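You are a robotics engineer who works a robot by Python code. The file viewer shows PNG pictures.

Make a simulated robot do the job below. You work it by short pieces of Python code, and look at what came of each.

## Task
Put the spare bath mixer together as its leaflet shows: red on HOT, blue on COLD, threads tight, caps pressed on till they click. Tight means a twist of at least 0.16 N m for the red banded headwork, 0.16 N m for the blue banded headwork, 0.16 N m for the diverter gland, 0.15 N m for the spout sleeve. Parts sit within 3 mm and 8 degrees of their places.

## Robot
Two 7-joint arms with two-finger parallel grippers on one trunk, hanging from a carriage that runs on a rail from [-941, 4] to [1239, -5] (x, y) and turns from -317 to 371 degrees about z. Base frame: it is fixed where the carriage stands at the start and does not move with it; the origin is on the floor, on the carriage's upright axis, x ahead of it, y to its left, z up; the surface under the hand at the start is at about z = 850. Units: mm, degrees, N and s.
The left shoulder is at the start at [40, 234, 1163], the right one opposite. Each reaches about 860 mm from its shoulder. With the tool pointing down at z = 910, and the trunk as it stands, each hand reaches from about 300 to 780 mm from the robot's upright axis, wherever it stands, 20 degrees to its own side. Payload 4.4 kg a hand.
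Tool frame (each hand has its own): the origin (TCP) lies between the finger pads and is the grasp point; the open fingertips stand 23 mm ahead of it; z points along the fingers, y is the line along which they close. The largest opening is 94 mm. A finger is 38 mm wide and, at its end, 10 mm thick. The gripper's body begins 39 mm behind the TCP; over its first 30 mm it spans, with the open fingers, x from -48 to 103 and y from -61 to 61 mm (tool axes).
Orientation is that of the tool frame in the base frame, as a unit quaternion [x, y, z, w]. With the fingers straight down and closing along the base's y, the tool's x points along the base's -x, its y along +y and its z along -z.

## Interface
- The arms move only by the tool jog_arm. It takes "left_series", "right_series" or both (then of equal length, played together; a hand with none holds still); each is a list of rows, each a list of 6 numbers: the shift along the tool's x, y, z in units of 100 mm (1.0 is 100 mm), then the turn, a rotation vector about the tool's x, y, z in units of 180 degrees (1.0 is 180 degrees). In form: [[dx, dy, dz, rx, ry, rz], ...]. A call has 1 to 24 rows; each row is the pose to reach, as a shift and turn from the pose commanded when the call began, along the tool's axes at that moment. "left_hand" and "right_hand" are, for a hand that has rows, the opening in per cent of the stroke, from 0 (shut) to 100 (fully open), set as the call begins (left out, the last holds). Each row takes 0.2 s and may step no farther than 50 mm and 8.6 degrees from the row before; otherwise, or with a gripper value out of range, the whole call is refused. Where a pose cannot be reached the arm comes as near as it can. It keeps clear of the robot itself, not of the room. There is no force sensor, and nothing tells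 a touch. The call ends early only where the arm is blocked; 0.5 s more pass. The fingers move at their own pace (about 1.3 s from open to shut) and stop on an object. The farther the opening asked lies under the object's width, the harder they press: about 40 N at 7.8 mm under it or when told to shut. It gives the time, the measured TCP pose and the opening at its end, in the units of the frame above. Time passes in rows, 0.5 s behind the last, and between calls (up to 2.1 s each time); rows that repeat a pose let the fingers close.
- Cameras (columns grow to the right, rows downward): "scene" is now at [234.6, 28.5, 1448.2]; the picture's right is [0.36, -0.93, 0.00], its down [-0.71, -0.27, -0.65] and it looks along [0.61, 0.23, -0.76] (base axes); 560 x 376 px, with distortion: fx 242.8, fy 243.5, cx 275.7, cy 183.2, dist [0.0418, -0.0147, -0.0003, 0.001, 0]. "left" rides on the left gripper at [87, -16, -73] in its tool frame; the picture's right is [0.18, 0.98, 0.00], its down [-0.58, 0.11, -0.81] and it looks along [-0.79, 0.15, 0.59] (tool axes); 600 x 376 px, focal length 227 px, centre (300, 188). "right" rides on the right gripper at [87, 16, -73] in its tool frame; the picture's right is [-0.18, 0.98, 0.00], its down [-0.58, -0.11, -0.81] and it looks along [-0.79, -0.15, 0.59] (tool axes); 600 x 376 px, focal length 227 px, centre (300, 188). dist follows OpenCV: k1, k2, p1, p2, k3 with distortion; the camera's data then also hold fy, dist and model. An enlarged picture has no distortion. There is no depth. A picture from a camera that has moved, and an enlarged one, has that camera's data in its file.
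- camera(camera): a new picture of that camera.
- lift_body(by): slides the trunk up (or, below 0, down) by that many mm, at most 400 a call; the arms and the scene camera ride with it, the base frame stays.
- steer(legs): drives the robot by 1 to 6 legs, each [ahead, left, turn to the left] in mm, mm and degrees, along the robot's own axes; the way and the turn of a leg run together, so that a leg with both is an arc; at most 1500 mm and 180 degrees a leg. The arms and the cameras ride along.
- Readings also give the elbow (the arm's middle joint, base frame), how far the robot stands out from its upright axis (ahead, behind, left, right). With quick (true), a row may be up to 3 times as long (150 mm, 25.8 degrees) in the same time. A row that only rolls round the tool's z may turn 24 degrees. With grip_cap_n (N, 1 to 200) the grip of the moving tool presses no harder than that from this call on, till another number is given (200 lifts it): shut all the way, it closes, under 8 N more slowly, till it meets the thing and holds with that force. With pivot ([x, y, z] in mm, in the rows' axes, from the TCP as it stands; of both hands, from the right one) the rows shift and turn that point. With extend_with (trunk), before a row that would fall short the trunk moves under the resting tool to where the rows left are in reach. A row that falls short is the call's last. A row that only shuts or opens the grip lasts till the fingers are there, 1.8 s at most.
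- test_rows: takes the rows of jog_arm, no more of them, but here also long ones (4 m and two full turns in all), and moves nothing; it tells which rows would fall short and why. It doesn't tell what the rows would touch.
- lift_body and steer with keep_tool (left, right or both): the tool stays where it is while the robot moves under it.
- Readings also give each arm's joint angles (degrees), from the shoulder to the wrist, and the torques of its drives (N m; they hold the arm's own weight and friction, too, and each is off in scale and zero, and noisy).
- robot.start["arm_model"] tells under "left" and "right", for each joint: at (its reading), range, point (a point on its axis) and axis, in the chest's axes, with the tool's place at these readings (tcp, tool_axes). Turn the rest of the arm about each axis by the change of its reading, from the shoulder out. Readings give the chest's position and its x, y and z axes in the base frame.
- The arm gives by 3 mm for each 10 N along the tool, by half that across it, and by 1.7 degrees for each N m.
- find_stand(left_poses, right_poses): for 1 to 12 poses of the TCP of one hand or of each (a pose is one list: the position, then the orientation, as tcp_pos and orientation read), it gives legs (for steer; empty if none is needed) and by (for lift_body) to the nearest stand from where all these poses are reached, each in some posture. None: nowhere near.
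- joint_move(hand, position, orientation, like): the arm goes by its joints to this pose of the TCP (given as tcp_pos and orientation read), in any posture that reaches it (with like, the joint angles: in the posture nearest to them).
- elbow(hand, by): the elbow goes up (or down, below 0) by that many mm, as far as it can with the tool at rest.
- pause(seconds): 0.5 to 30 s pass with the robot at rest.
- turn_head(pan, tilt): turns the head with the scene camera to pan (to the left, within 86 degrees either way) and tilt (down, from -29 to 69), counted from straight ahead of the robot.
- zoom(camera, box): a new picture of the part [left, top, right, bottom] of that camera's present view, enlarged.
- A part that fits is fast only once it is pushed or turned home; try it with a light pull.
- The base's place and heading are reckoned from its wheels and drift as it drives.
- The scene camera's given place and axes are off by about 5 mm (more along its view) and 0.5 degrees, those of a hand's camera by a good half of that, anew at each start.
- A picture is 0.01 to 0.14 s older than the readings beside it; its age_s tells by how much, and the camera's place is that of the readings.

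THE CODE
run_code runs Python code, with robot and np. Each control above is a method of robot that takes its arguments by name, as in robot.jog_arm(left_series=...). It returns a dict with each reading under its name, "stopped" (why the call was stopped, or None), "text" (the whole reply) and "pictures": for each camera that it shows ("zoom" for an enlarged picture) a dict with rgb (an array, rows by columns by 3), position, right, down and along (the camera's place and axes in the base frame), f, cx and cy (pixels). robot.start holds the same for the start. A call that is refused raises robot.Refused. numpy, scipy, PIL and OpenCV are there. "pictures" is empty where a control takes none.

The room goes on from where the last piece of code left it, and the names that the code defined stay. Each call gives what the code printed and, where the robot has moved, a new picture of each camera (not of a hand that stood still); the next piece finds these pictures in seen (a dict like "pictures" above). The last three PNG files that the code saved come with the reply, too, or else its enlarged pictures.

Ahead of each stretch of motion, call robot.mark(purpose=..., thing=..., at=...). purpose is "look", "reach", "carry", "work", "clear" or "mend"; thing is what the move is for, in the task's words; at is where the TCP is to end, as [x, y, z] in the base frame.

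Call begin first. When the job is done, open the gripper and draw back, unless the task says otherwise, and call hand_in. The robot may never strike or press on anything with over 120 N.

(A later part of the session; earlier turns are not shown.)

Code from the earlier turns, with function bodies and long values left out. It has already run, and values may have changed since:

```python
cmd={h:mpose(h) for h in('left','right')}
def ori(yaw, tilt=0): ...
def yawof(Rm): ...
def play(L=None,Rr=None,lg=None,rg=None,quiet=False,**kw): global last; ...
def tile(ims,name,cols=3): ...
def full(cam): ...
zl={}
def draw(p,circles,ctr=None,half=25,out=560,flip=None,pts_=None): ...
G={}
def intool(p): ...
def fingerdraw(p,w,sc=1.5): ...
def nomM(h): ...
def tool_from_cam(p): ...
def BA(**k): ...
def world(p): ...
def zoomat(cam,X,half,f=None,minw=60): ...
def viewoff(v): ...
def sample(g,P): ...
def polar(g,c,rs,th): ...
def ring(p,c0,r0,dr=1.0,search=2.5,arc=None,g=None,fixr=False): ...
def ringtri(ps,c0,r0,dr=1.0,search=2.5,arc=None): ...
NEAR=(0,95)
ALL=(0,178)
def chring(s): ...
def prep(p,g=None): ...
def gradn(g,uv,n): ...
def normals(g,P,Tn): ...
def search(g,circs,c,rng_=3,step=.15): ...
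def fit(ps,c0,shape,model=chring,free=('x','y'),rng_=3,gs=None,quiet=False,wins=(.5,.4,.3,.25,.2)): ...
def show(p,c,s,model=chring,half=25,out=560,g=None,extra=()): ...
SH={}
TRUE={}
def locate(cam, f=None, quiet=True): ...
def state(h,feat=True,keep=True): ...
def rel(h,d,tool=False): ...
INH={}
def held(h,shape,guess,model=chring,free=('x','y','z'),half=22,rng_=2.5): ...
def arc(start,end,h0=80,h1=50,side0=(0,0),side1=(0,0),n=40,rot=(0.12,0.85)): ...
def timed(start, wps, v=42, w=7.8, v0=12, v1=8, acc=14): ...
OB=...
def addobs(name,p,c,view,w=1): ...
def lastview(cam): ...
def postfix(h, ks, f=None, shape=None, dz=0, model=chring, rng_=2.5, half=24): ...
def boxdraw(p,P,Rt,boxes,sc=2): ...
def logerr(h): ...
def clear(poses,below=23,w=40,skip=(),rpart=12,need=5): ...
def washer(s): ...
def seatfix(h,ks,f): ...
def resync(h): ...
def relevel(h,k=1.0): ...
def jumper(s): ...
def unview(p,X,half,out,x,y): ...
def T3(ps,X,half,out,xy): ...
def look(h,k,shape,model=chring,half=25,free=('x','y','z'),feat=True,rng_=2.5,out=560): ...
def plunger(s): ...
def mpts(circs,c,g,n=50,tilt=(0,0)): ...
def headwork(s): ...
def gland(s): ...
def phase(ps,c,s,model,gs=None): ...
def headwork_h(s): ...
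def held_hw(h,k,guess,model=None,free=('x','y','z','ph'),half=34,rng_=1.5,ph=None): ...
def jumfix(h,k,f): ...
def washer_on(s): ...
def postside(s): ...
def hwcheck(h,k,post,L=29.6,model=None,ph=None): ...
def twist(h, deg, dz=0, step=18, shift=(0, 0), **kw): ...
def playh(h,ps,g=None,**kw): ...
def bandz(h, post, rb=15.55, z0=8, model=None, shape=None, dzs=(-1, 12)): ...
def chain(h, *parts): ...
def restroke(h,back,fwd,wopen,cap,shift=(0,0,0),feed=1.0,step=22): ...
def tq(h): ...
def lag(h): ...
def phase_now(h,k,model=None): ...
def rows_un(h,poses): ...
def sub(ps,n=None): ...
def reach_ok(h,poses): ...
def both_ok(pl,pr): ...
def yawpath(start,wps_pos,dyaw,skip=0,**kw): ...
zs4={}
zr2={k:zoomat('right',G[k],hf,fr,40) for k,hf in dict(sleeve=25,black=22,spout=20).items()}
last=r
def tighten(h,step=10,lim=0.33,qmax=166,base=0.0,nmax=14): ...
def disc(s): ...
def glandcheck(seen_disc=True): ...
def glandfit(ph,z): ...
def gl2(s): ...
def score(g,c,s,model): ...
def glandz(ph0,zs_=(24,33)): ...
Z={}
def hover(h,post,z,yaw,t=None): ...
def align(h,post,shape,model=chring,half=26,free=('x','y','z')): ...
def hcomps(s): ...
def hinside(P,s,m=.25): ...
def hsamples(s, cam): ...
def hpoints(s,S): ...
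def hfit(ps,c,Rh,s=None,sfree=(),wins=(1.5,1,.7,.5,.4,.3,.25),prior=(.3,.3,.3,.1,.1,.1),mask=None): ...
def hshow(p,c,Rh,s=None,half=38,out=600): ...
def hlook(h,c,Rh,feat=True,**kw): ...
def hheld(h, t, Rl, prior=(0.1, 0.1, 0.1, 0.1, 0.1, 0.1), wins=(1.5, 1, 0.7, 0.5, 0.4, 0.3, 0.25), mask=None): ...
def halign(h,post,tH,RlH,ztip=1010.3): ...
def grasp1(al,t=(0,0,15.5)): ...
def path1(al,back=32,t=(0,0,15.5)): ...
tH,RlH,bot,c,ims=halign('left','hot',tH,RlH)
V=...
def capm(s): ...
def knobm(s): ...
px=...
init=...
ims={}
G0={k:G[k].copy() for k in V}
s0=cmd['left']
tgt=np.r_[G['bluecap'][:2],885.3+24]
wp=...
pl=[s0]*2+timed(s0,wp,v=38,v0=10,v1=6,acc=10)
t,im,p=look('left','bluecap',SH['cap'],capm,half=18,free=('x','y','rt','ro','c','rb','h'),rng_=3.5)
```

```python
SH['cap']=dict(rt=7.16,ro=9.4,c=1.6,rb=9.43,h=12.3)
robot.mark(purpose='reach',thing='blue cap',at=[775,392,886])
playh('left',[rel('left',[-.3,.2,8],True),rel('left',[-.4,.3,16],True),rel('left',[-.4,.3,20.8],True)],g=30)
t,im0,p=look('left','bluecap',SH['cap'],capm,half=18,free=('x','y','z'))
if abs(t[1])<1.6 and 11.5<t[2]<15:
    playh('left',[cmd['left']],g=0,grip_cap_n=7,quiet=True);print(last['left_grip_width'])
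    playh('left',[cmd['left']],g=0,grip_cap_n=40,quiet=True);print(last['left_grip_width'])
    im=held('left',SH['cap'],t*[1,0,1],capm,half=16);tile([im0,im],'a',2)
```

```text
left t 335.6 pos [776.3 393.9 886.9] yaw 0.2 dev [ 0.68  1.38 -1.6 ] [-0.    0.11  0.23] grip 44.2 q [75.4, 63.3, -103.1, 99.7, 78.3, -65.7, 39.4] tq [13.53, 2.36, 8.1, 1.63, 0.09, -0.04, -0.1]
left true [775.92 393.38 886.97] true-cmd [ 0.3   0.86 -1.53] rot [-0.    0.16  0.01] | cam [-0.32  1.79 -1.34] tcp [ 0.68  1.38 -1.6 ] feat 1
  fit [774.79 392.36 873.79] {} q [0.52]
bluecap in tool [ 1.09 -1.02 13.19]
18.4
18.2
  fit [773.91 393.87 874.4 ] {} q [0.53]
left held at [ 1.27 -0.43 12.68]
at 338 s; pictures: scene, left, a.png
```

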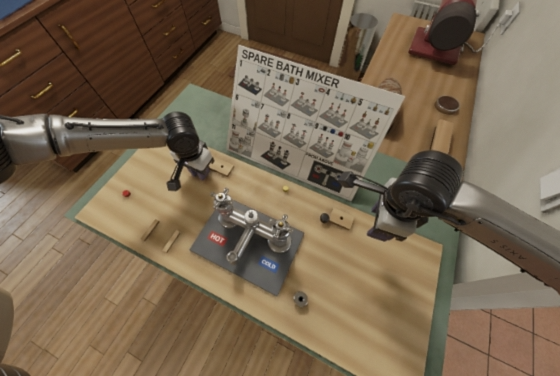

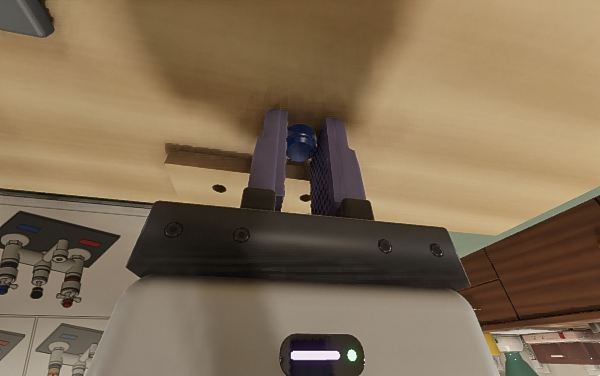

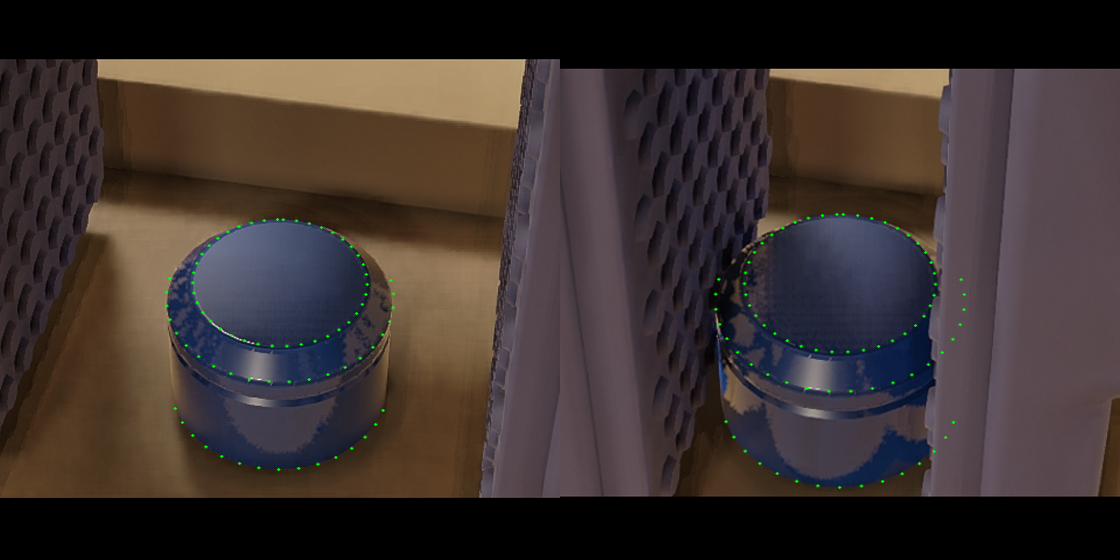

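```python
im=held('left',SH['cap'],[-.15,-.16,14.0],capm,free=('x','y'),half=16,rng_=1.5);del OB['bluecap']
end=hover('left','cold',1053.5,-20);end=(end[0]+[0.3,-1.6,0],end[1])
s0=cmd['left'];b=(np.array([712,262,1058.]),ori(-10))
wp=arc(s0,b,h0=130,h1=-6,side0=(0,0),side1=(30,90))+arc(b,end,h0=6,h1=20,side0=(-20,-70),side1=(0,12))
pl=timed(s0,wp,v=36,v0=6,v1=6,acc=9)
clear(pl,below=27,w=19,rpart=10);assert reach_ok('left',pl);print([np.round(p) for p,q in pl])
robot.mark(purpose='carry',thing='blue cap',at=[float(x) for x in end[0]])
playh('left',pl)
def tipm(s): return [(s['r']-s['c'],0,ALL),(s['r'],-s['c'],NEAR)]
def calign(h,post,shape,model,ztip,r_=3.7,half=16,tip=True):
    f=state(h);im0=held(h,shape,INH[h],model,free=('x','y'),half=half,rng_=1.5)
    X=G[post];p=zoomat(h,X+[0,0,25],48,f);c,s=fit([p],X,dict(g=9.56),postside,rng_=2.5)
    part=TRUE[h][0]+TRUE[h][1].apply(INH[h]);print('part top',part,'part-post(seen)',(part-c)[:2],'(map)',(part-X)[:2]);ims=[im0,show(p,c,s,postside,half=48)]
    if tip:
        X=np.r_[c[:2],ztip];p=zoomat(h,X,14,f);ct,s=fit([p],X,dict(r=r_,c=1.1),tipm,rng_=1.5);print('tip',ct,'part-tip',(part-ct)[:2]);ims.append(show(p,ct,s,tipm,half=16))
    return part,ims
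part,ims=calign('left','cold',SH['cap'],capm,1009.3);tile(ims,'a',3)
```

```text
fit [774.96 394.17 873.08] {} q [0.46]
left held at [ 0.22 -0.13 14.  ]
clearance (15.5, 'csp', 'part', 15.0) of 16
[array([776., 392., 894.]), array([775., 392., 909.]), array([774., 391., 932.]), array([771., 386., 964.]), array([764., 375., 997.]), array([ 753.,  357., 1024.]), array([ 739.,  330., 1043.]), array([ 726.,  300., 1053.]), array([ 714.,  267., 1058.]), array([ 705.,  233., 1061.]), array([ 699.,  198., 1063.]), array([ 694.,  164., 1065.]), array([ 691.,  132., 1065.]), array([ 690.,  108., 1063.]), array([ 689.,   95., 1058.]), array([ 689.,   91., 1054.])]
left t 341.8 pos [ 689.8   90.5 1052.3] yaw -19.6 dev [ 0.43 -0.   -1.2 ] [ 0.11 -0.02  0.42] grip 18.2 q [90.0, 33.4, -95.6, 126.1, 86.7, -85.4, 72.6] tq [16.01, -1.17, 8.02, 0.98, -0.1, 0.02, 0.03]
left true [ 690.3    91.29 1052.67] true-cmd [ 0.93  0.79 -0.83] rot [-0.1   0.09  0.22] | cam [ 0.29  0.89 -2.41] tcp [ 0.43 -0.   -1.2 ] feat 3
  fit [ 689.5    91.3  1037.08] {} q [0.49]
left held at [ 0.11 -0.11 14.  ]
  fit [689.38  91.9  942.09] {} q [0.66]
part top [ 690.14   91.2  1038.67] part-post(seen) [ 0.75 -0.7 ] (map) [ 1.32 -0.86]
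  fit [ 690.22   92.46 1009.3 ] {} q [0.36]
tip [ 690.22   92.46 1009.3 ] part-tip [-0.09 -1.26]
at 342 s; pictures: scene, left, a.png
```

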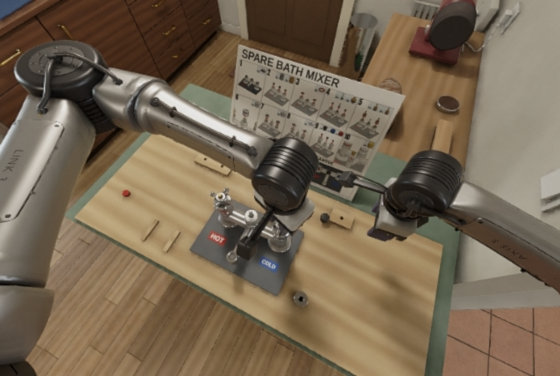

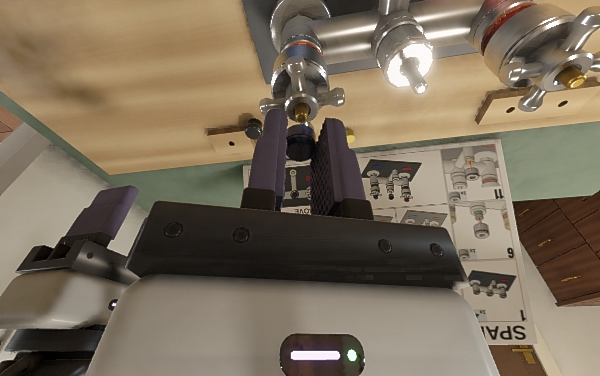

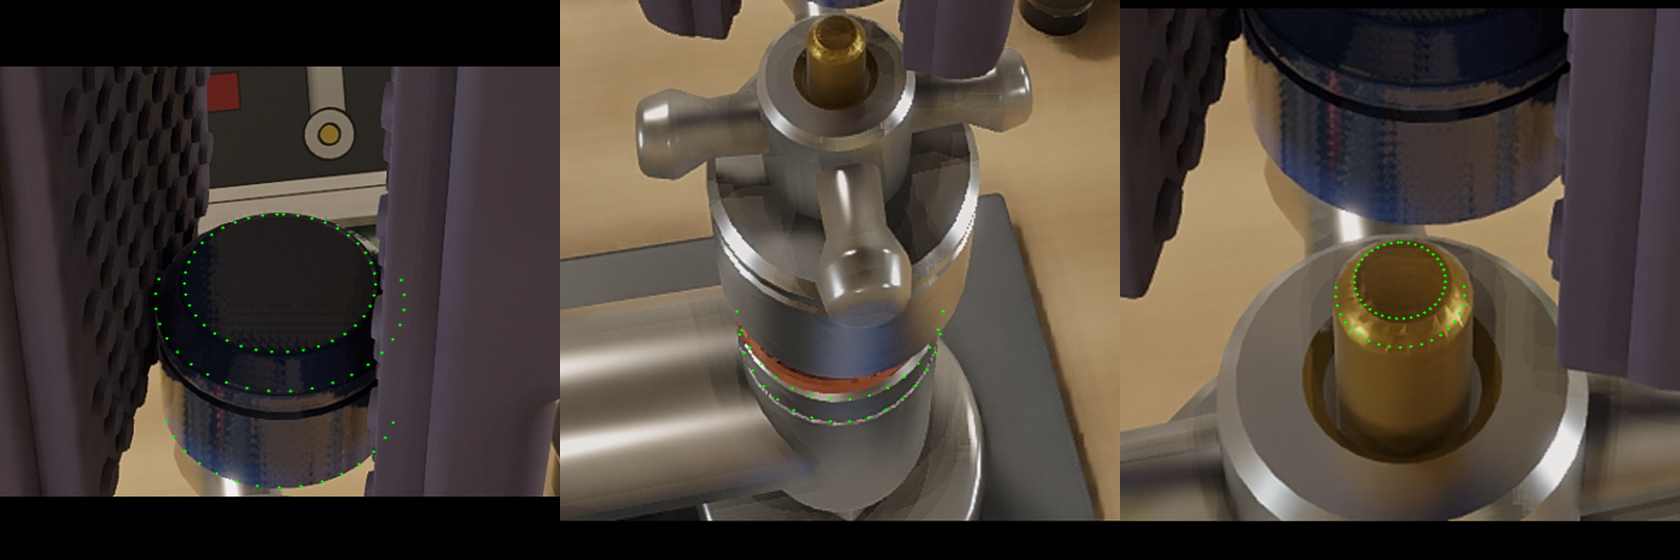

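```python
robot.mark(purpose='carry',thing='blue cap',at=[689,92,1038])
playh('left',[rel('left',[-.2,.5,-6]),rel('left',[-.3,.7,-11]),rel('left',[-.3,.7,-14])])
part,ims=calign('left','cold',SH['cap'],capm,1009.3,tip=False)
def hubfix(h,post,ztop=1000.8):
    X=np.r_[G[post][:2],ztop];p=zoomat(h,X,20);m=lambda s:[(9.8,0,(0,75)),(11,-1.2,(0,75))]
    c,s=fit([p],X,{},m,rng_=2);part=TRUE[h][0]+TRUE[h][1].apply(INH[h]);print('hub',c,'part-hub',(part-c));return show(p,c,s,m,half=22)
tile(ims+[hubfix('left','cold')],'a',3)
```

```text
left t 342.8 pos [ 689.9   92.  1037.6] yaw -19.6 dev [ 0.83  0.8  -1.9 ] [ 0.11 -0.02  0.42] grip 18.2 q [88.5, 33.5, -96.6, 125.9, 84.6, -84.7, 72.6] tq [16.05, -1.05, 7.99, 0.67, -0.08, 0.15, -0.06]
left true [ 690.     91.59 1037.97] true-cmd [ 0.93  0.39 -1.53] rot [0.02 0.07 0.23] | cam [ 1.43 -0.65 -2.  ] tcp [ 0.83  0.8  -1.9 ] feat 3
  fit [ 690.32   90.49 1023.5 ] {} q [0.43]
left held at [ 0.13 -0.12 14.  ]
  fit [689.52  92.29 942.09] {} q [0.78]
part top [ 689.81   91.53 1023.97] part-post(seen) [ 0.29 -0.76] (map) [ 1.   -0.52]
  fit [ 690.08   91.98 1000.8 ] {} q [0.81]
hub [ 690.08   91.98 1000.8 ] part-hub [-0.26 -0.45 23.17]
at 343 s; pictures: scene, left, a.png
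```

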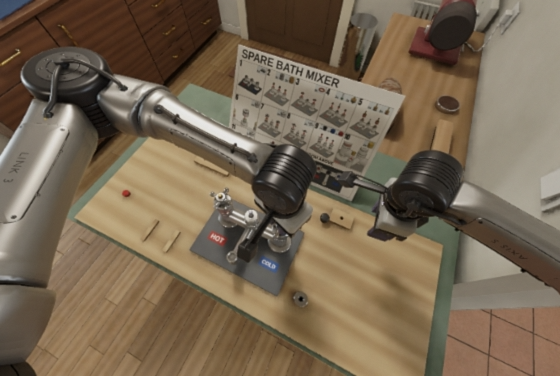

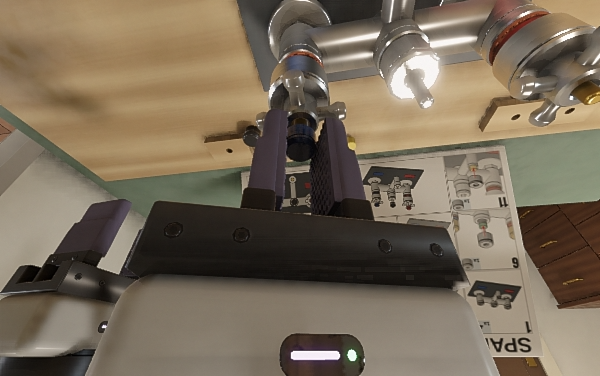

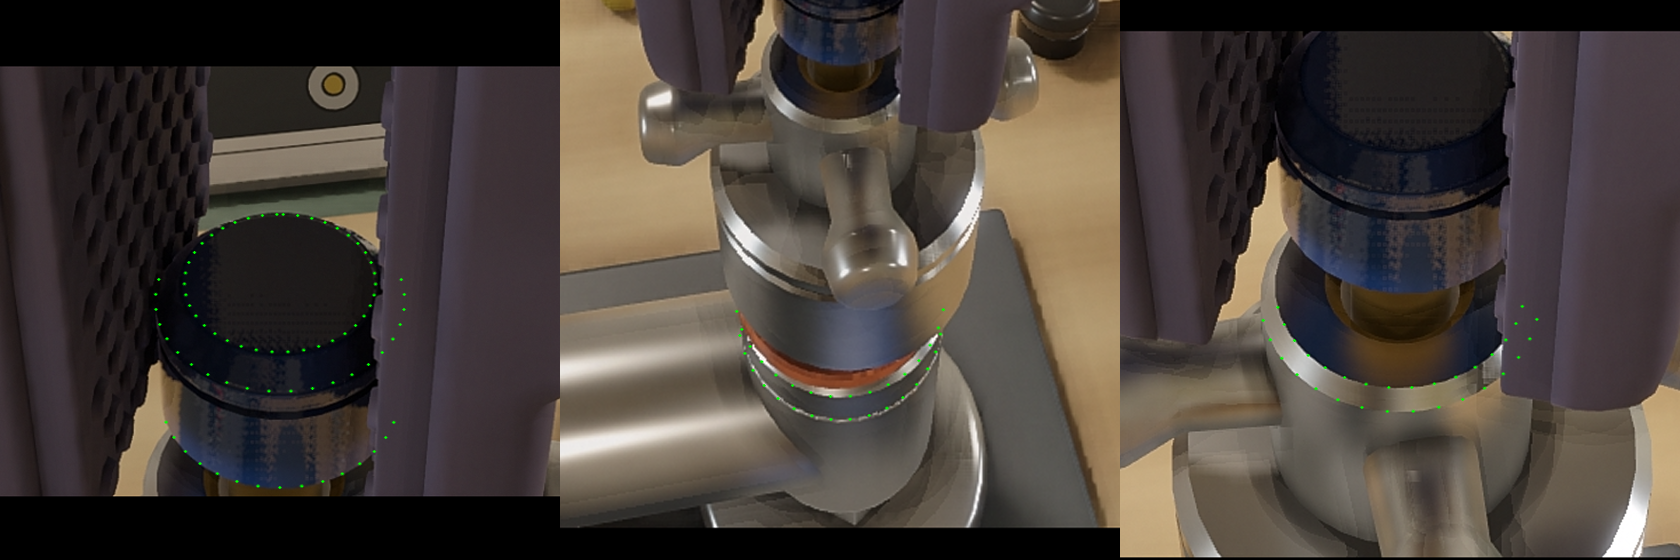

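```python
robot.mark(purpose='work',thing='blue cap',at=[689,92,1027])
playh('left',[rel('left',[0,.3,-3]),rel('left',[0,.35,-6]),rel('left',[0,.35,-9]),rel('left',[0,.35,-12])])
def capgap(h,post,shape=None,model=capm,ztop=1000.8):
    # height of the cap's top over the hub's top, both on the post's axis
    f=state(h);X=G[post];p=zoomat(h,X+[0,0,25],48,f);c,s=fit([p],X,dict(g=9.56),postside,rng_=2.5,quiet=True)
    p=zoomat(h,np.r_[c[:2],1009],22,f);g=prep(p);shape=shape or SH['cap']
    best=max((score(g,np.r_[c[:2],z],shape,model),z) for z in np.arange(1008,1030,.1))
    cc,s=fit(None,np.r_[c[:2],best[1]],shape,model,free=('z',),rng_=0,gs=[g],quiet=True)
    m=lambda s:[(9.8,0,(0,60)),(11,-1.2,(0,60))];ch,_=fit(None,np.r_[c[:2],ztop],{},m,free=('z',),rng_=0,gs=[g],quiet=True,wins=(1,.7,.5,.3,.2))
    print('cap top %.2f hub top %.2f over hub %.2f'%(cc[2],ch[2],cc[2]-ch[2]),'cap in tool',TRUE[h][1].inv().apply(cc-TRUE[h][0]))
    return show(p,cc,shape,model,half=24,extra=[(ch-[0,0,1.2],11)])
tile([capgap('left','cold')],'a',1)
```

```text
left t 343.9 pos [ 689.3   92.6 1029.7] yaw -19.6 dev [0.23 1.05 2.2 ] [-0.21  0.15  0.42] grip 18.2 q [87.5, 33.6, -97.2, 125.9, 83.3, -84.1, 72.6] tq [12.92, -0.03, 6.14, 0.23, -0.33, 0.01, -0.01]
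left true [ 689.22   92.66 1029.25] true-cmd [0.14 1.1  1.75] rot [-0.21  0.04  0.2 ] | cam [0.36 2.27 0.99] tcp [0.23 1.05 2.2 ] feat 2
cap top 1014.91 hub top 1002.00 over hub 12.91 cap in tool [-0.13 -0.   14.34]
at 344 s; pictures: scene, left, a.png
```

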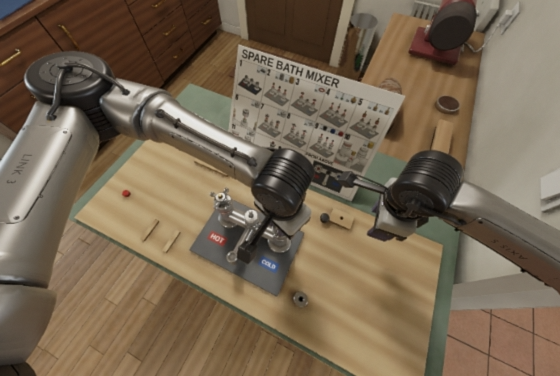

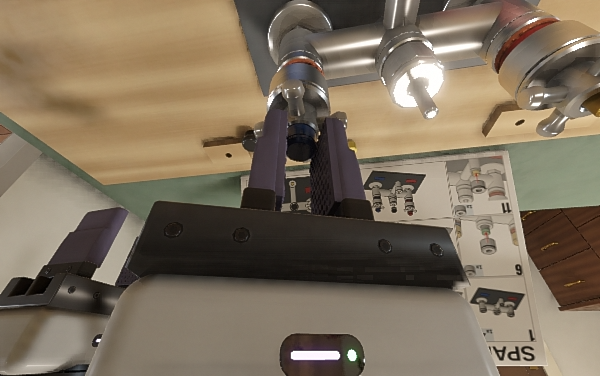

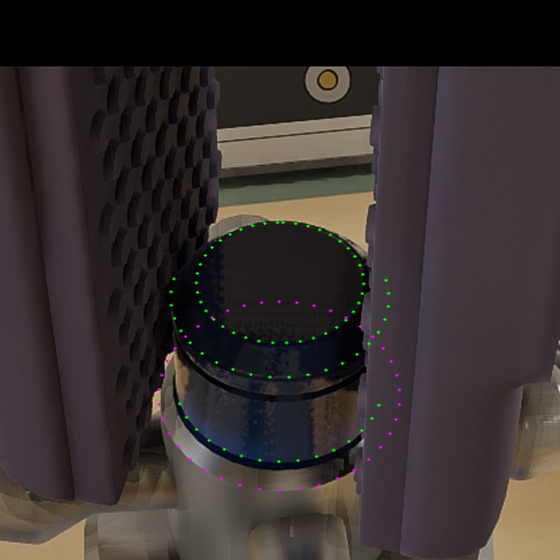

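```python
robot.mark(purpose='work',thing='blue cap',at=[689,92,1027])
playh('left',[rel('left',[0,0,-2.5]),rel('left',[0,0,-5])])
tile([capgap('left','cold')],'a',1)
```

```text
left t 344.6 pos [ 689.4   92.6 1029.7] yaw -19.9 dev [0.33 1.05 7.2 ] [-0.11  0.02  0.08] grip 18.2 q [87.4, 33.5, -97.1, 125.9, 83.3, -84.1, 72.6] tq [9.65, -1.01, 2.2, -1.4, -1.05, 0.21, -0.05]
left true [ 689.31   92.53 1029.2 ] true-cmd [0.24 0.98 6.7 ] rot [-0.19  0.05  0.18] | cam [0.44 2.17 5.98] tcp [0.33 1.05 7.2 ] feat 2
cap top 1014.95 hub top 1002.03 over hub 12.92 cap in tool [-0.06  0.01 14.25]
at 345 s; pictures: scene, a.png
```

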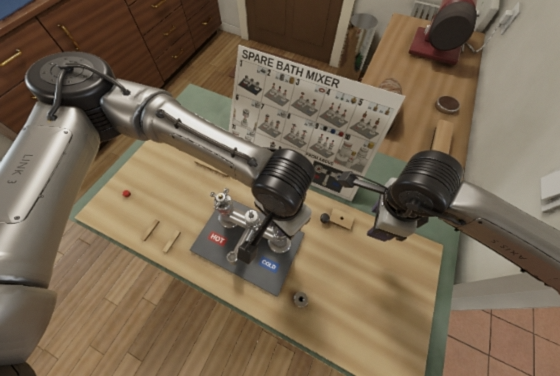

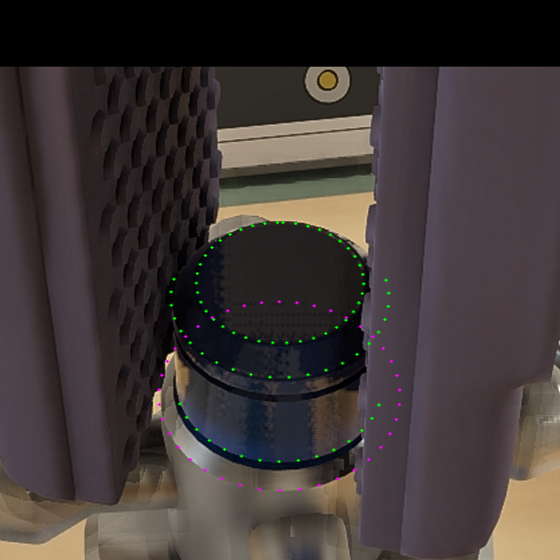

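```python
robot.mark(purpose='work',thing='blue cap',at=[689,92,1035])
playh('left',[rel('left',[0,0,4]),rel('left',[0,0,7.3])])
playh('left',[cmd['left']]*2+[rel('left',[0,0,2]),rel('left',[0,0,4]),rel('left',[0,0,5.5])],g=0,grip_cap_n=3)
tile([capgap('left','cold')],'a',1)
```

```text
left t 345.2 pos [ 689.3   92.5 1029.7] yaw -19.9 dev [ 0.23  0.95 -0.1 ] [0.   0.   0.08] grip 18.2 q [87.9, 33.5, -98.0, 125.8, 83.2, -83.5, 72.7] tq [15.52, -0.44, 7.53, 0.93, 0.02, 0.1, 0.0]
left t 346.5 pos [ 689.4   91.7 1034.4] yaw -19.9 dev [ 0.33  0.15 -0.9 ] [-0.11  0.02  0.08] grip 18.7 q [88.3, 33.6, -97.6, 126.0, 83.8, -83.8, 72.6] tq [17.04, -0.88, 9.64, 1.29, -0.02, 0.02, -0.06]
left true [ 689.04   92.   1033.6 ] true-cmd [-0.03  0.44 -1.7 ] rot [-0.09  0.02  0.22] | cam [-0.01  1.15 -2.8 ] tcp [ 0.33  0.15 -0.9 ] feat 2
cap top 1014.69 hub top 1001.61 over hub 13.08 cap in tool [-0.52  0.27 18.91]
at 347 s; pictures: scene, left, a.png
```

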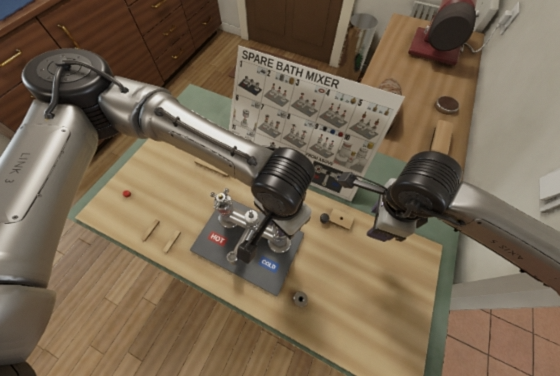

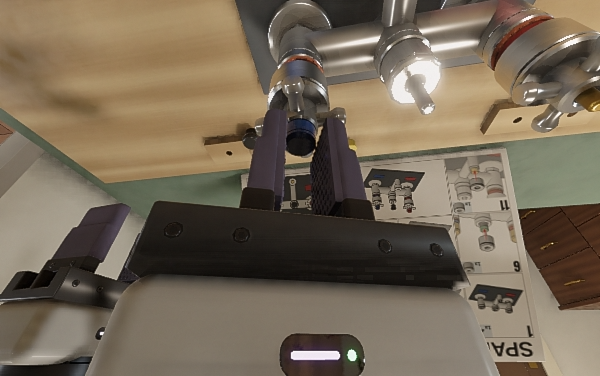

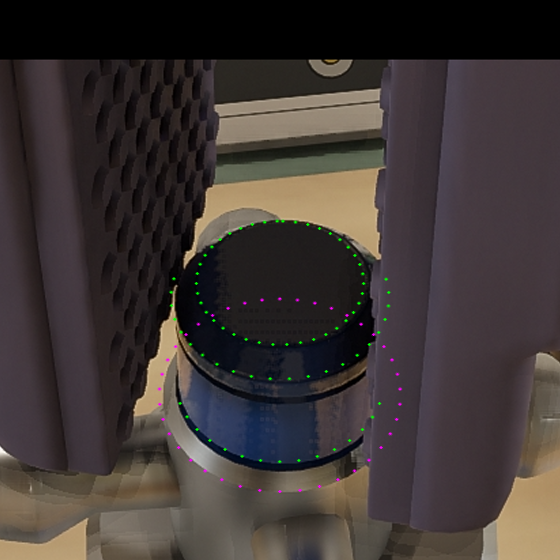

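```python
def atz(o_d,z): o,d=o_d;return o+d*(z-o[2])/d[2]
for xy in((312,262),(380,52),(438,313),(438,72)): print(atz(unview(zs4['black'],G0['black'],34,440,*xy),872))
for xy in((283,690-440),(438,598-440),(438,772-440)): print(atz(unview(zr2['black'],G0['black'],34,440,*xy),872))
print(G['black'],cmd['right'][0],yawof(cmd['right'][1]))
```

```text
[798.33  -6.3  872.  ]
[837.82  -4.39 872.  ]
[798.45 -26.45 872.  ]
[838.36 -13.75 872.  ]
[799.51  -4.1  872.  ]
[832.97  -6.42 872.  ]
[799.21 -35.43 872.  ]
[798.84   8.12 880.2 ] [ 780.  -95. 1020.] -84.99999999999999
at 347 s; pictures: none, as the robot has not moved
```

```python
OB['csp']=[*G['cold'][:2],10,1015];OB['block']=[818,-24,19,872]
s0=cmd['left'];tl=np.r_[G['redcap'][:2],909.]
wp=[(s0[0]+[0,0,z],s0[1]) for z in (4,9,14)]+arc((s0[0]+[0,0,14],s0[1]),(tl,ori(-5)),h0=30,h1=170,side0=(0,130),side1=(14,-50),rot=(.1,.8))
pl=[s0]+timed(s0,wp,v=42,v0=8,v1=6,acc=10)
Rk=ori(-80);tr=np.r_[G['black'][:2],915.]-Rk.apply([-7,0,0])
r0=cmd['right'];pr=timed(r0,arc(r0,(tr,Rk),h0=-5,h1=70,side0=(12,50),side1=(0,-5)),v=24,v0=8,v1=5,acc=6)
pr=[r0]*(len(pl)-len(pr))+pr
clear(pl[4:],w=34,skip=('redcap',),need=4);clear(pr,w=40,skip=('black',));assert both_ok(pl,pr);print([np.round(a) for a,q in pl])
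robot.mark(purpose='reach',thing='red cap (left hand) and black knob (right hand)',at=[float(x) for x in tl])
play(L=pl,Rr=pr,lg=32,rg=40,grip_cap_n=20)
tl_,im,p=look('left','redcap',SH['cap'],capm,half=18,free=('x','y'),rng_=3.5)
tr_,im2,p=look('right','black',SH['black'],knobm,half=22,free=('x','y','rt','ro','c','rb','hn','h'),rng_=3.5);tile([im,im2],'a',2)
```

```text
clearance (27.0, 'hsp', 'fing', 3.5) of 14
clearance (20.0, 'block', 'fing', 17.0) of 18
every row is in reach | least gap 208 18 18
[array([ 689.,   92., 1035.]), array([ 689.,   92., 1043.]), array([ 689.,  102., 1052.]), array([ 688.,  129., 1056.]), array([ 686.,  165., 1061.]), array([ 682.,  206., 1064.]), array([ 677.,  246., 1064.]), array([ 672.,  286., 1062.]), array([ 667.,  326., 1058.]), array([ 661.,  366., 1051.]), array([ 655.,  404., 1040.]), array([ 649.,  441., 1025.]), array([ 642.,  476., 1004.]), array([637., 506., 978.]), array([632., 527., 951.]), array([629., 539., 929.]), array([628., 544., 914.]), array([628., 546., 909.])]
left t 351.3 pos [626.2 547.7 908.7] yaw -5.0 dev [-1.39  1.54 -0.3 ] [-0.23  0.01 -0.04] grip 32.4 q [74.7, 92.8, -105.4, 109.4, 79.8, -60.9, 13.6] tq [5.84, 4.98, 8.05, 1.48, -0.05, -0.06, 0.07]
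right t 351.3 pos [800.4  15.8 915.7] yaw -80.2 dev [2.77 0.78 0.7 ] [ 0.    0.   -0.18] grip 40.6 q [71.6, 13.7, -92.2, 89.0, -107.8, 83.4, -22.7] tq [22.56, -0.86, 8.03, 1.41, 0.04, -0.07, 0.14]
left true [625.73 547.02 908.01] true-cmd [-1.87  0.86 -0.99] rot [-0.15  0.01 -0.13] | cam [-2.23  0.9  -2.64] tcp [-1.39  1.54 -0.3 ] feat 1
  fit [627.17 546.44 871.55] {} q [0.56]
redcap in tool [-1.49 -0.35 36.46]
right true [800.13  16.02 916.35] true-cmd [2.5  1.   1.35] rot [-0.02  0.08  0.01] | cam [2.85 1.6  1.63] tcp [2.77 0.78 0.7 ] feat 1
  fit [798.5    7.95 880.2 ] {'rt': 10.982, 'ro': 12.756, 'c': 3.707, 'rb': 10.987, 'hn': 9.732, 'h': 19.294} q [0.88]
black in tool [-7.66 -2.96 36.15]
at 351 s; pictures: scene, right, left, a.png
```

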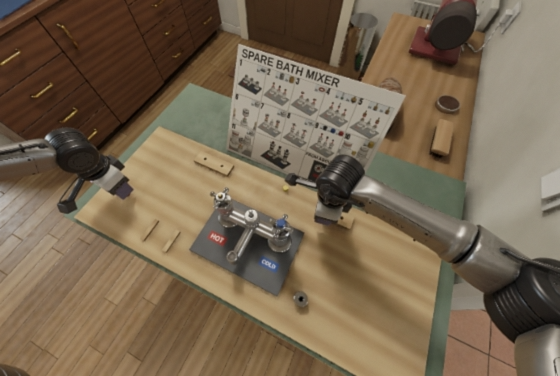

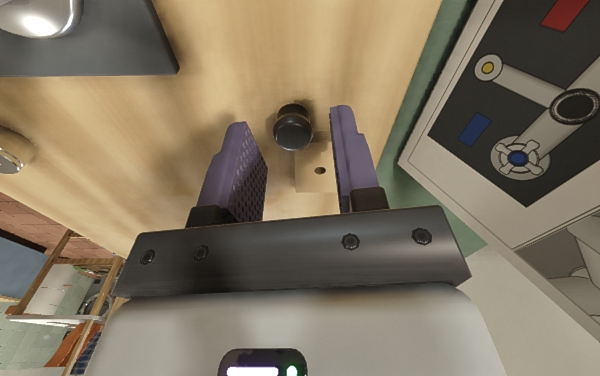

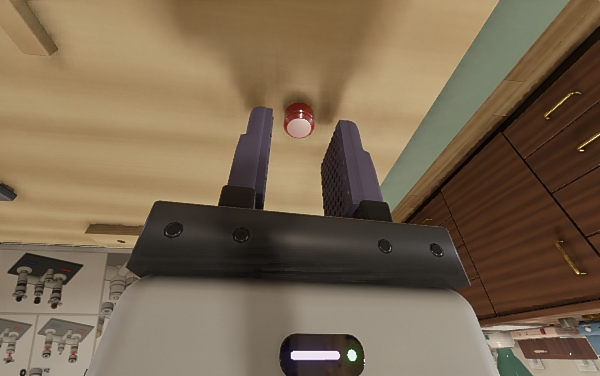

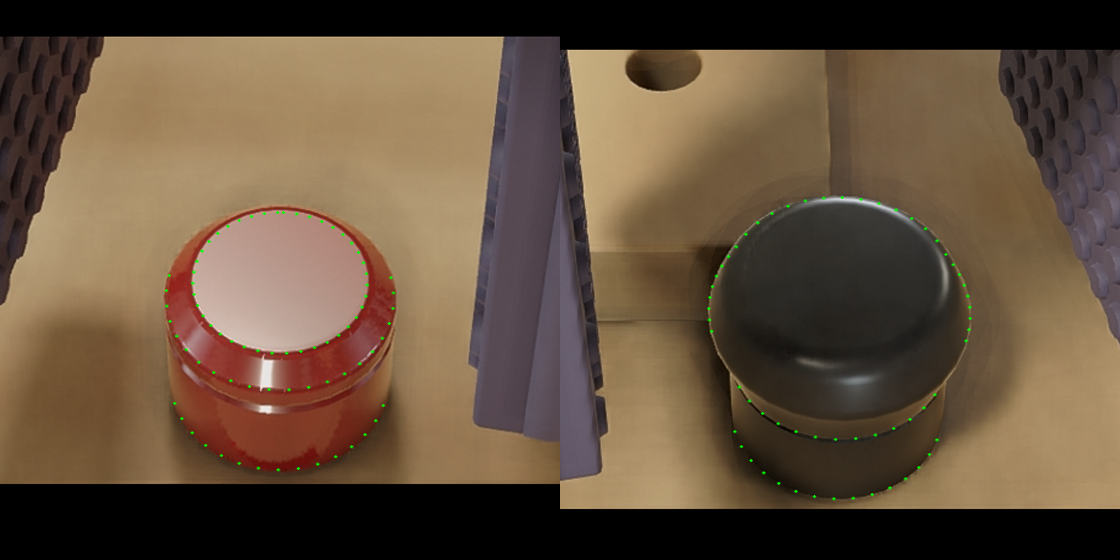

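```python
SH['black']=dict(rt=10.98,ro=12.76,c=3.7,rb=10.9,hn=9.8,h=19.4);G['redcap']=np.array([626.2,546.5,872.7]);G['black']=np.array([798.5,7.95,880.2])
robot.mark(purpose='reach',thing='red cap (left hand) and black knob (right hand)',at=[627,546,887])
play(L=[rel('left',[-.2,-.2,8],True),rel('left',[-.3,-.3,15],True),rel('left',[-.3,-.3,19.5],True),rel('left',[-.3,-.3,21.3],True)],
     Rr=[rel('right',[0,-1.5,8],True),rel('right',[0,-2.,17],True),rel('right',[0,-2.,23.5],True),rel('right',[0,-2.,27],True)])
tl_,im,p=look('left','redcap',SH['cap'],capm,half=18,free=('x','y'),rng_=2.5)
tr_,im2,p=look('right','black',SH['black'],knobm,half=22,free=('x','y'),rng_=2.5);tile([im,im2],'a',2)
```

```text
left t 352.6 pos [627.2 546.8 886.3] yaw -5.0 dev [-0.67  0.97 -1.4 ] [-0.23  0.01 -0.04] grip 32.4 q [72.7, 91.0, -106.7, 107.6, 79.0, -57.6, 14.1] tq [5.93, 5.44, 8.03, 1.64, -0.09, 0.02, 0.01]
right t 352.6 pos [796.4  15.2 888.4] yaw -80.2 dev [0.74 0.53 0.4 ] [ 0.    0.   -0.18] grip 40.6 q [69.5, 13.4, -93.6, 87.6, -109.8, 81.2, -23.1] tq [22.38, -0.97, 8.01, 1.71, 0.04, -0.01, 0.14]
left true [627.07 546.5  887.22] true-cmd [-0.8   0.67 -0.48] rot [-0.08 -0.04 -0.17] | cam [-0.92  0.66 -0.14] tcp [-0.67  0.97 -1.4 ] feat 1
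  fit [627.28 545.71 872.7 ] {} q [0.69]
redcap in tool [-0.27 -0.74 14.53]
right true [796.55  14.88 889.28] true-cmd [0.89 0.21 1.28] rot [-0.05  0.12 -0.08] | cam [1.11 0.41 1.38] tcp [0.74 0.53 0.4 ] feat 1
  fit [798.55   7.69 880.2 ] {} q [0.88]
black in tool [-7.42  0.75  9.08]
at 353 s; pictures: scene, right, left, a.png
```

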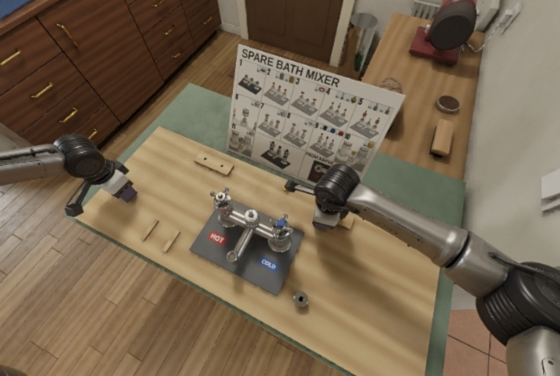

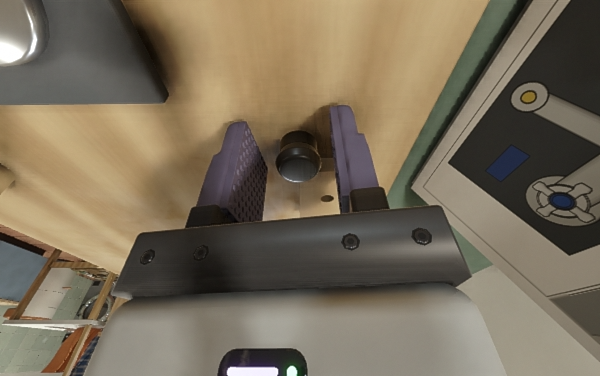

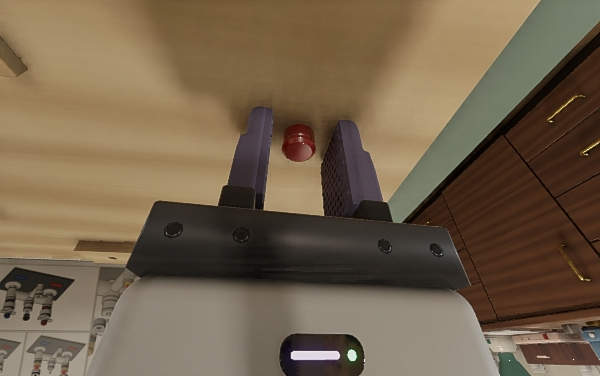

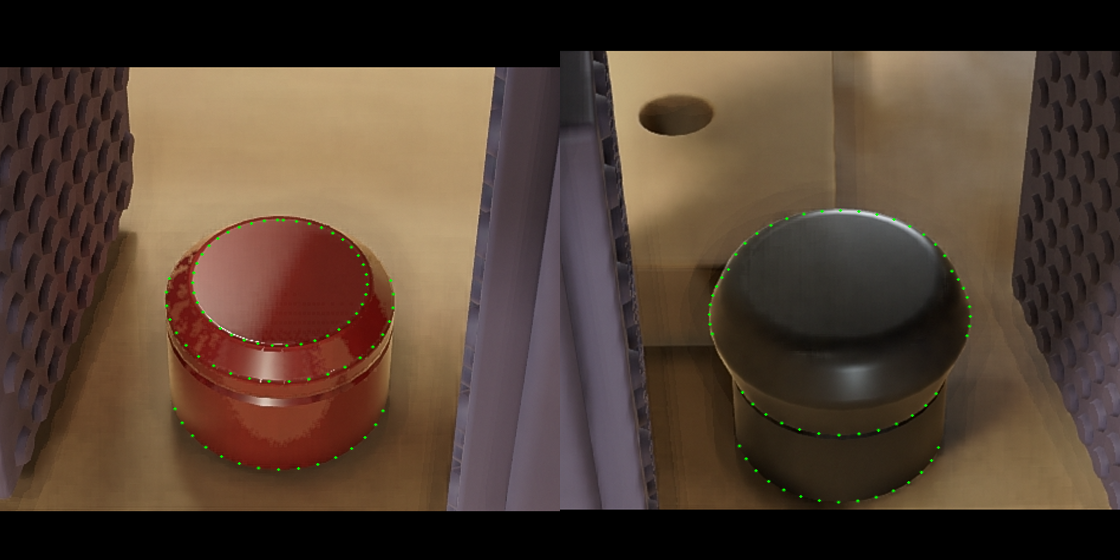

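```python
robot.mark(purpose='reach',thing='red cap (left hand) and black knob (right hand)',at=[627,546,887])
play(L=[cmd['left']],Rr=[cmd['right']],lg=0,rg=0,grip_cap_n=7,quiet=True);print(last['left_grip_width'],last['right_grip_width'])
play(L=[cmd['left']],Rr=[cmd['right']],lg=0,rg=0,grip_cap_n=38,quiet=True);print(last['left_grip_width'],last['right_grip_width'])
im=held('left',SH['cap'],[-.3,-.1,14.3],capm,free=('x','y'),half=16,rng_=1.5)
im2=held('right',SH['black'],[-7.4,0,9.1],knobm,free=('x','y'),half=20,rng_=1.5);tile([im,im2],'a',2)
```

```text
18.7 24.8
17.9 23.0
  fit [627.32 546.13 873.15] {} q [0.5]
left held at [-0.37  0.02 14.3 ]
  fit [798.28   7.8  880.22] {} q [0.61]
right held at [-7.25  0.03  9.1 ]
at 355 s; pictures: scene, right, left, a.png
```

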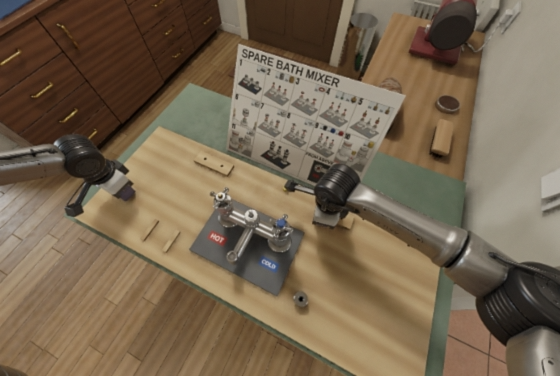

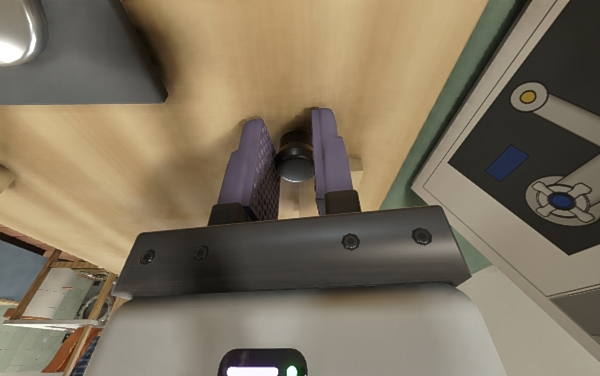

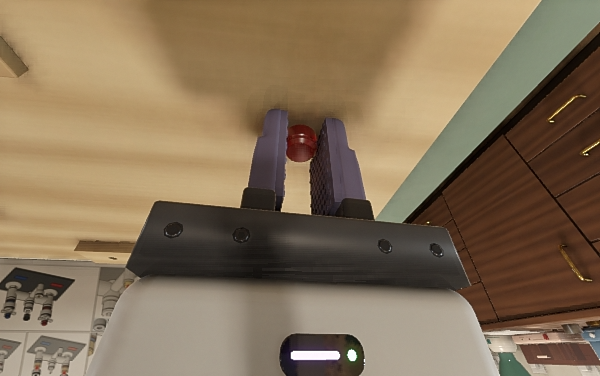

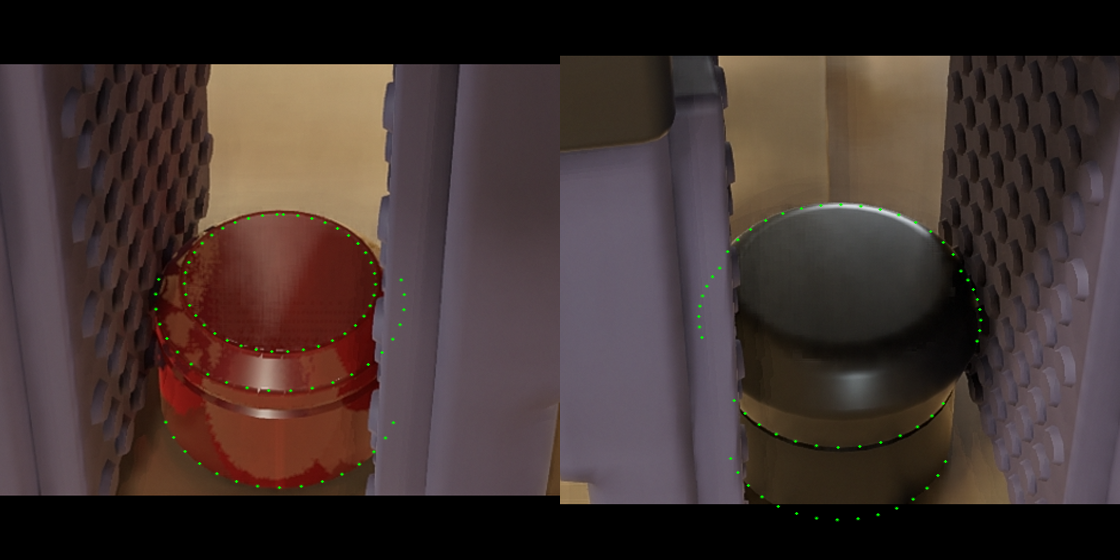

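```python
del OB['redcap'],OB['black']
end=hover('right','mid',1040,-80);end=(end[0]+[-0.5,-0.5,0],end[1])
r0=cmd['right'];b=(np.array([752,128,1046.]),r0[1])
wp=arc(r0,b,h0=110,h1=-12,side0=(0,5),side1=(28,-50))+arc(b,end,h0=7,h1=20,side0=(-17,30),side1=(14,-2))
pr=timed(r0,wp,v=30,v0=6,v1=6,acc=8)
s0=cmd['left'];wl=(np.array([662,425,1050.]),ori(-15));pl=timed(s0,arc(s0,wl,h0=110,h1=-15,side1=(-12,45)),v=26,v0=6,v1=6,acc=7)
clear(pr[3:],below=29,w=25,rpart=21);assert both_ok(pl,pr);print([np.round(p) for p,q in pr])
robot.mark(purpose='carry',thing='black knob (right hand) and red cap (left hand)',at=[float(x) for x in end[0]])
play(L=pl,Rr=pr)
part,ims=calign('right','mid',SH['black'],knobm,996,r_=4.0,half=22);tile(ims,'a',3)
```

```text
clearance (14.0, 'rod', 'part', 10.0) of 11
every row is in reach | least gap 253 12 14
[array([796.,  15., 894.]), array([795.,  16., 907.]), array([795.,  19., 927.]), array([793.,  26., 954.]), array([790.,  38., 980.]), array([ 785.,   53., 1002.]), array([ 777.,   73., 1021.]), array([ 768.,   96., 1035.]), array([ 756.,  120., 1044.]), array([ 741.,  143., 1050.]), array([ 720.,  160., 1053.]), array([ 702.,  170., 1051.]), array([ 691.,  173., 1044.]), array([ 687.,  174., 1040.])]
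left t 358.6 pos [ 661.7  426.8 1048.5] yaw -14.6 dev [-0.3  1.8 -1.5] [-0.11  0.01  0.41] grip 17.9 q [85.4, 87.0, -92.0, 126.4, 85.9, -84.9, 24.5] tq [6.47, 0.75, 8.55, 0.94, -0.02, -0.01, 0.02]
right t 358.6 pos [ 689.2  173.5 1040.4] yaw -80.2 dev [ 1.85 -0.08  0.4 ] [ 0.    0.   -0.18] grip 23.0 q [79.2, -7.7, -86.6, 91.5, -100.6, 95.1, -1.1] tq [19.64, -1.98, 8.16, 0.59, -0.02, -0.1, 0.08]
right true [ 688.21  173.11 1041.02] true-cmd [ 0.86 -0.47  1.02] rot [-0.06  0.02 -0.09] | cam [ 0.04 -0.91  1.8 ] tcp [ 1.85 -0.08  0.4 ] feat 1
  fit [ 688.68  165.47 1032.7 ] {} q [0.77]
right held at [-7.3   0.03  9.1 ]
  fit [689.72 166.43 941.95] {} q [0.79]
part top [ 689.49  165.91 1031.93] part-post(seen) [-0.23 -0.52] (map) [ 0.35 -1.03]
  fit [690.17 166.06 996.  ] {} q [0.5]
tip [690.17 166.06 996.  ] part-tip [-0.68 -0.15]
at 359 s; pictures: scene, right, left, a.png
```

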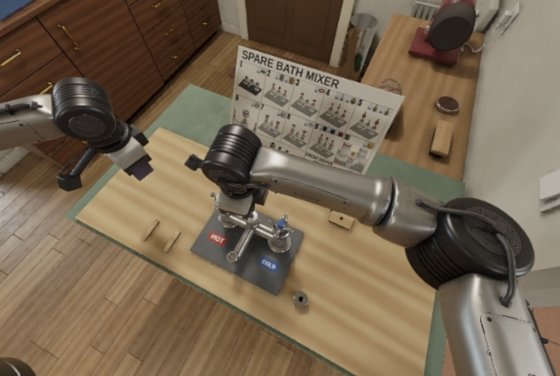

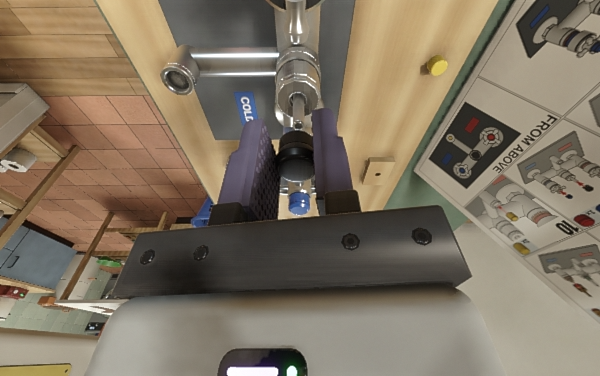

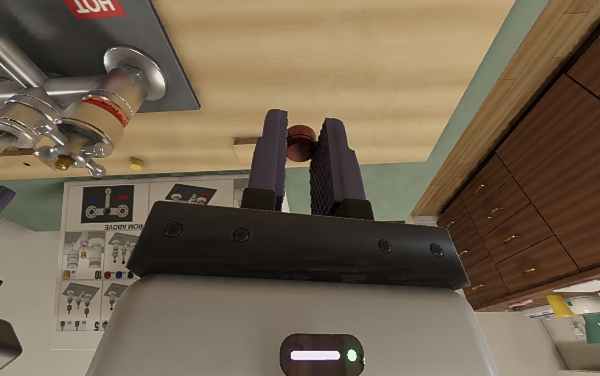

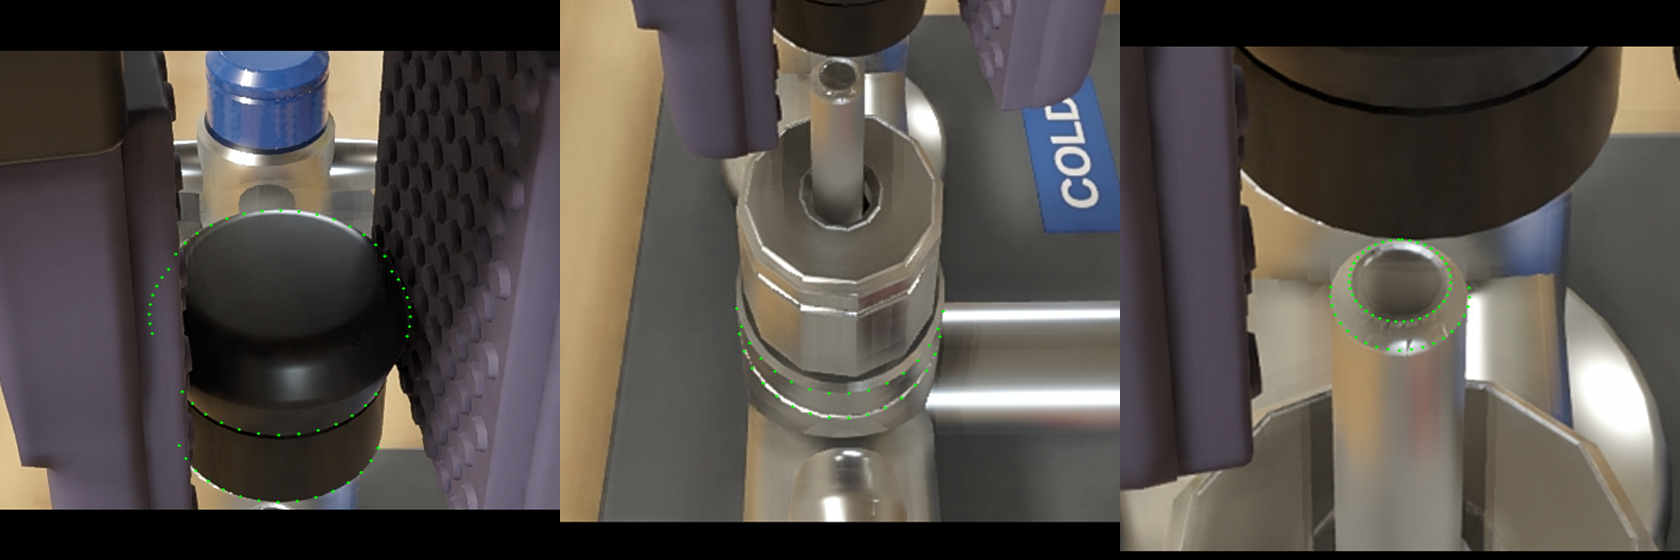

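```python
fr=full('right');Z['spout','right6']=zoomat('right',G['spout'],24,fr);Z['yellow','right6']=zoomat('right',G['yellow'],18,fr)
robot.mark(purpose='carry',thing='black knob',at=[688,174,1026])
playh('right',[rel('right',[.2,.2,-6]),rel('right',[.3,.3,-11]),rel('right',[.3,.3,-14])])
part,ims=calign('right','mid',SH['black'],knobm,996,r_=4.0,half=22,tip=False)
fl=state('left');p=zoomat('left',np.r_[G['mid'][:2],1000],26,fl)
if p is not None: ims.append(draw(p,[(part-[0,0,19.4],10.9),(np.r_[G['mid'][:2],995],4)],half=26))
tile(ims,'a',3)
```

```text
right t 359.5 pos [ 687.6  174.  1026.6] yaw -80.2 dev [-0.05  0.12  0.6 ] [-0.09  0.07 -0.18] grip 23.0 q [78.1, -7.6, -87.9, 91.1, -101.7, 93.9, -1.4] tq [19.81, -2.26, 8.5, 1.04, -0.08, -0.12, 0.18]
right true [ 688.09  173.93 1026.84] true-cmd [0.44 0.06 0.84] rot [-0.06  0.07 -0.07] | cam [1.42 0.19 1.1 ] tcp [-0.05  0.12  0.6 ] feat 1
  fit [ 690.35  166.85 1018.01] {} q [0.8]
right held at [-7.32  0.04  9.1 ]
  fit [689.36 166.93 941.95] {} q [0.88]
part top [ 689.38  166.72 1017.75] part-post(seen) [ 0.02 -0.21] (map) [ 0.24 -0.21]
left true [ 662.03  425.87 1048.44] true-cmd [ 0.03  0.87 -1.56] rot [-0.03  0.06  0.33] | cam [-0.37 -0.4  -1.59] tcp [-0.3  1.8 -1.6] feat 1
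at 360 s; pictures: scene, right, a.png
```

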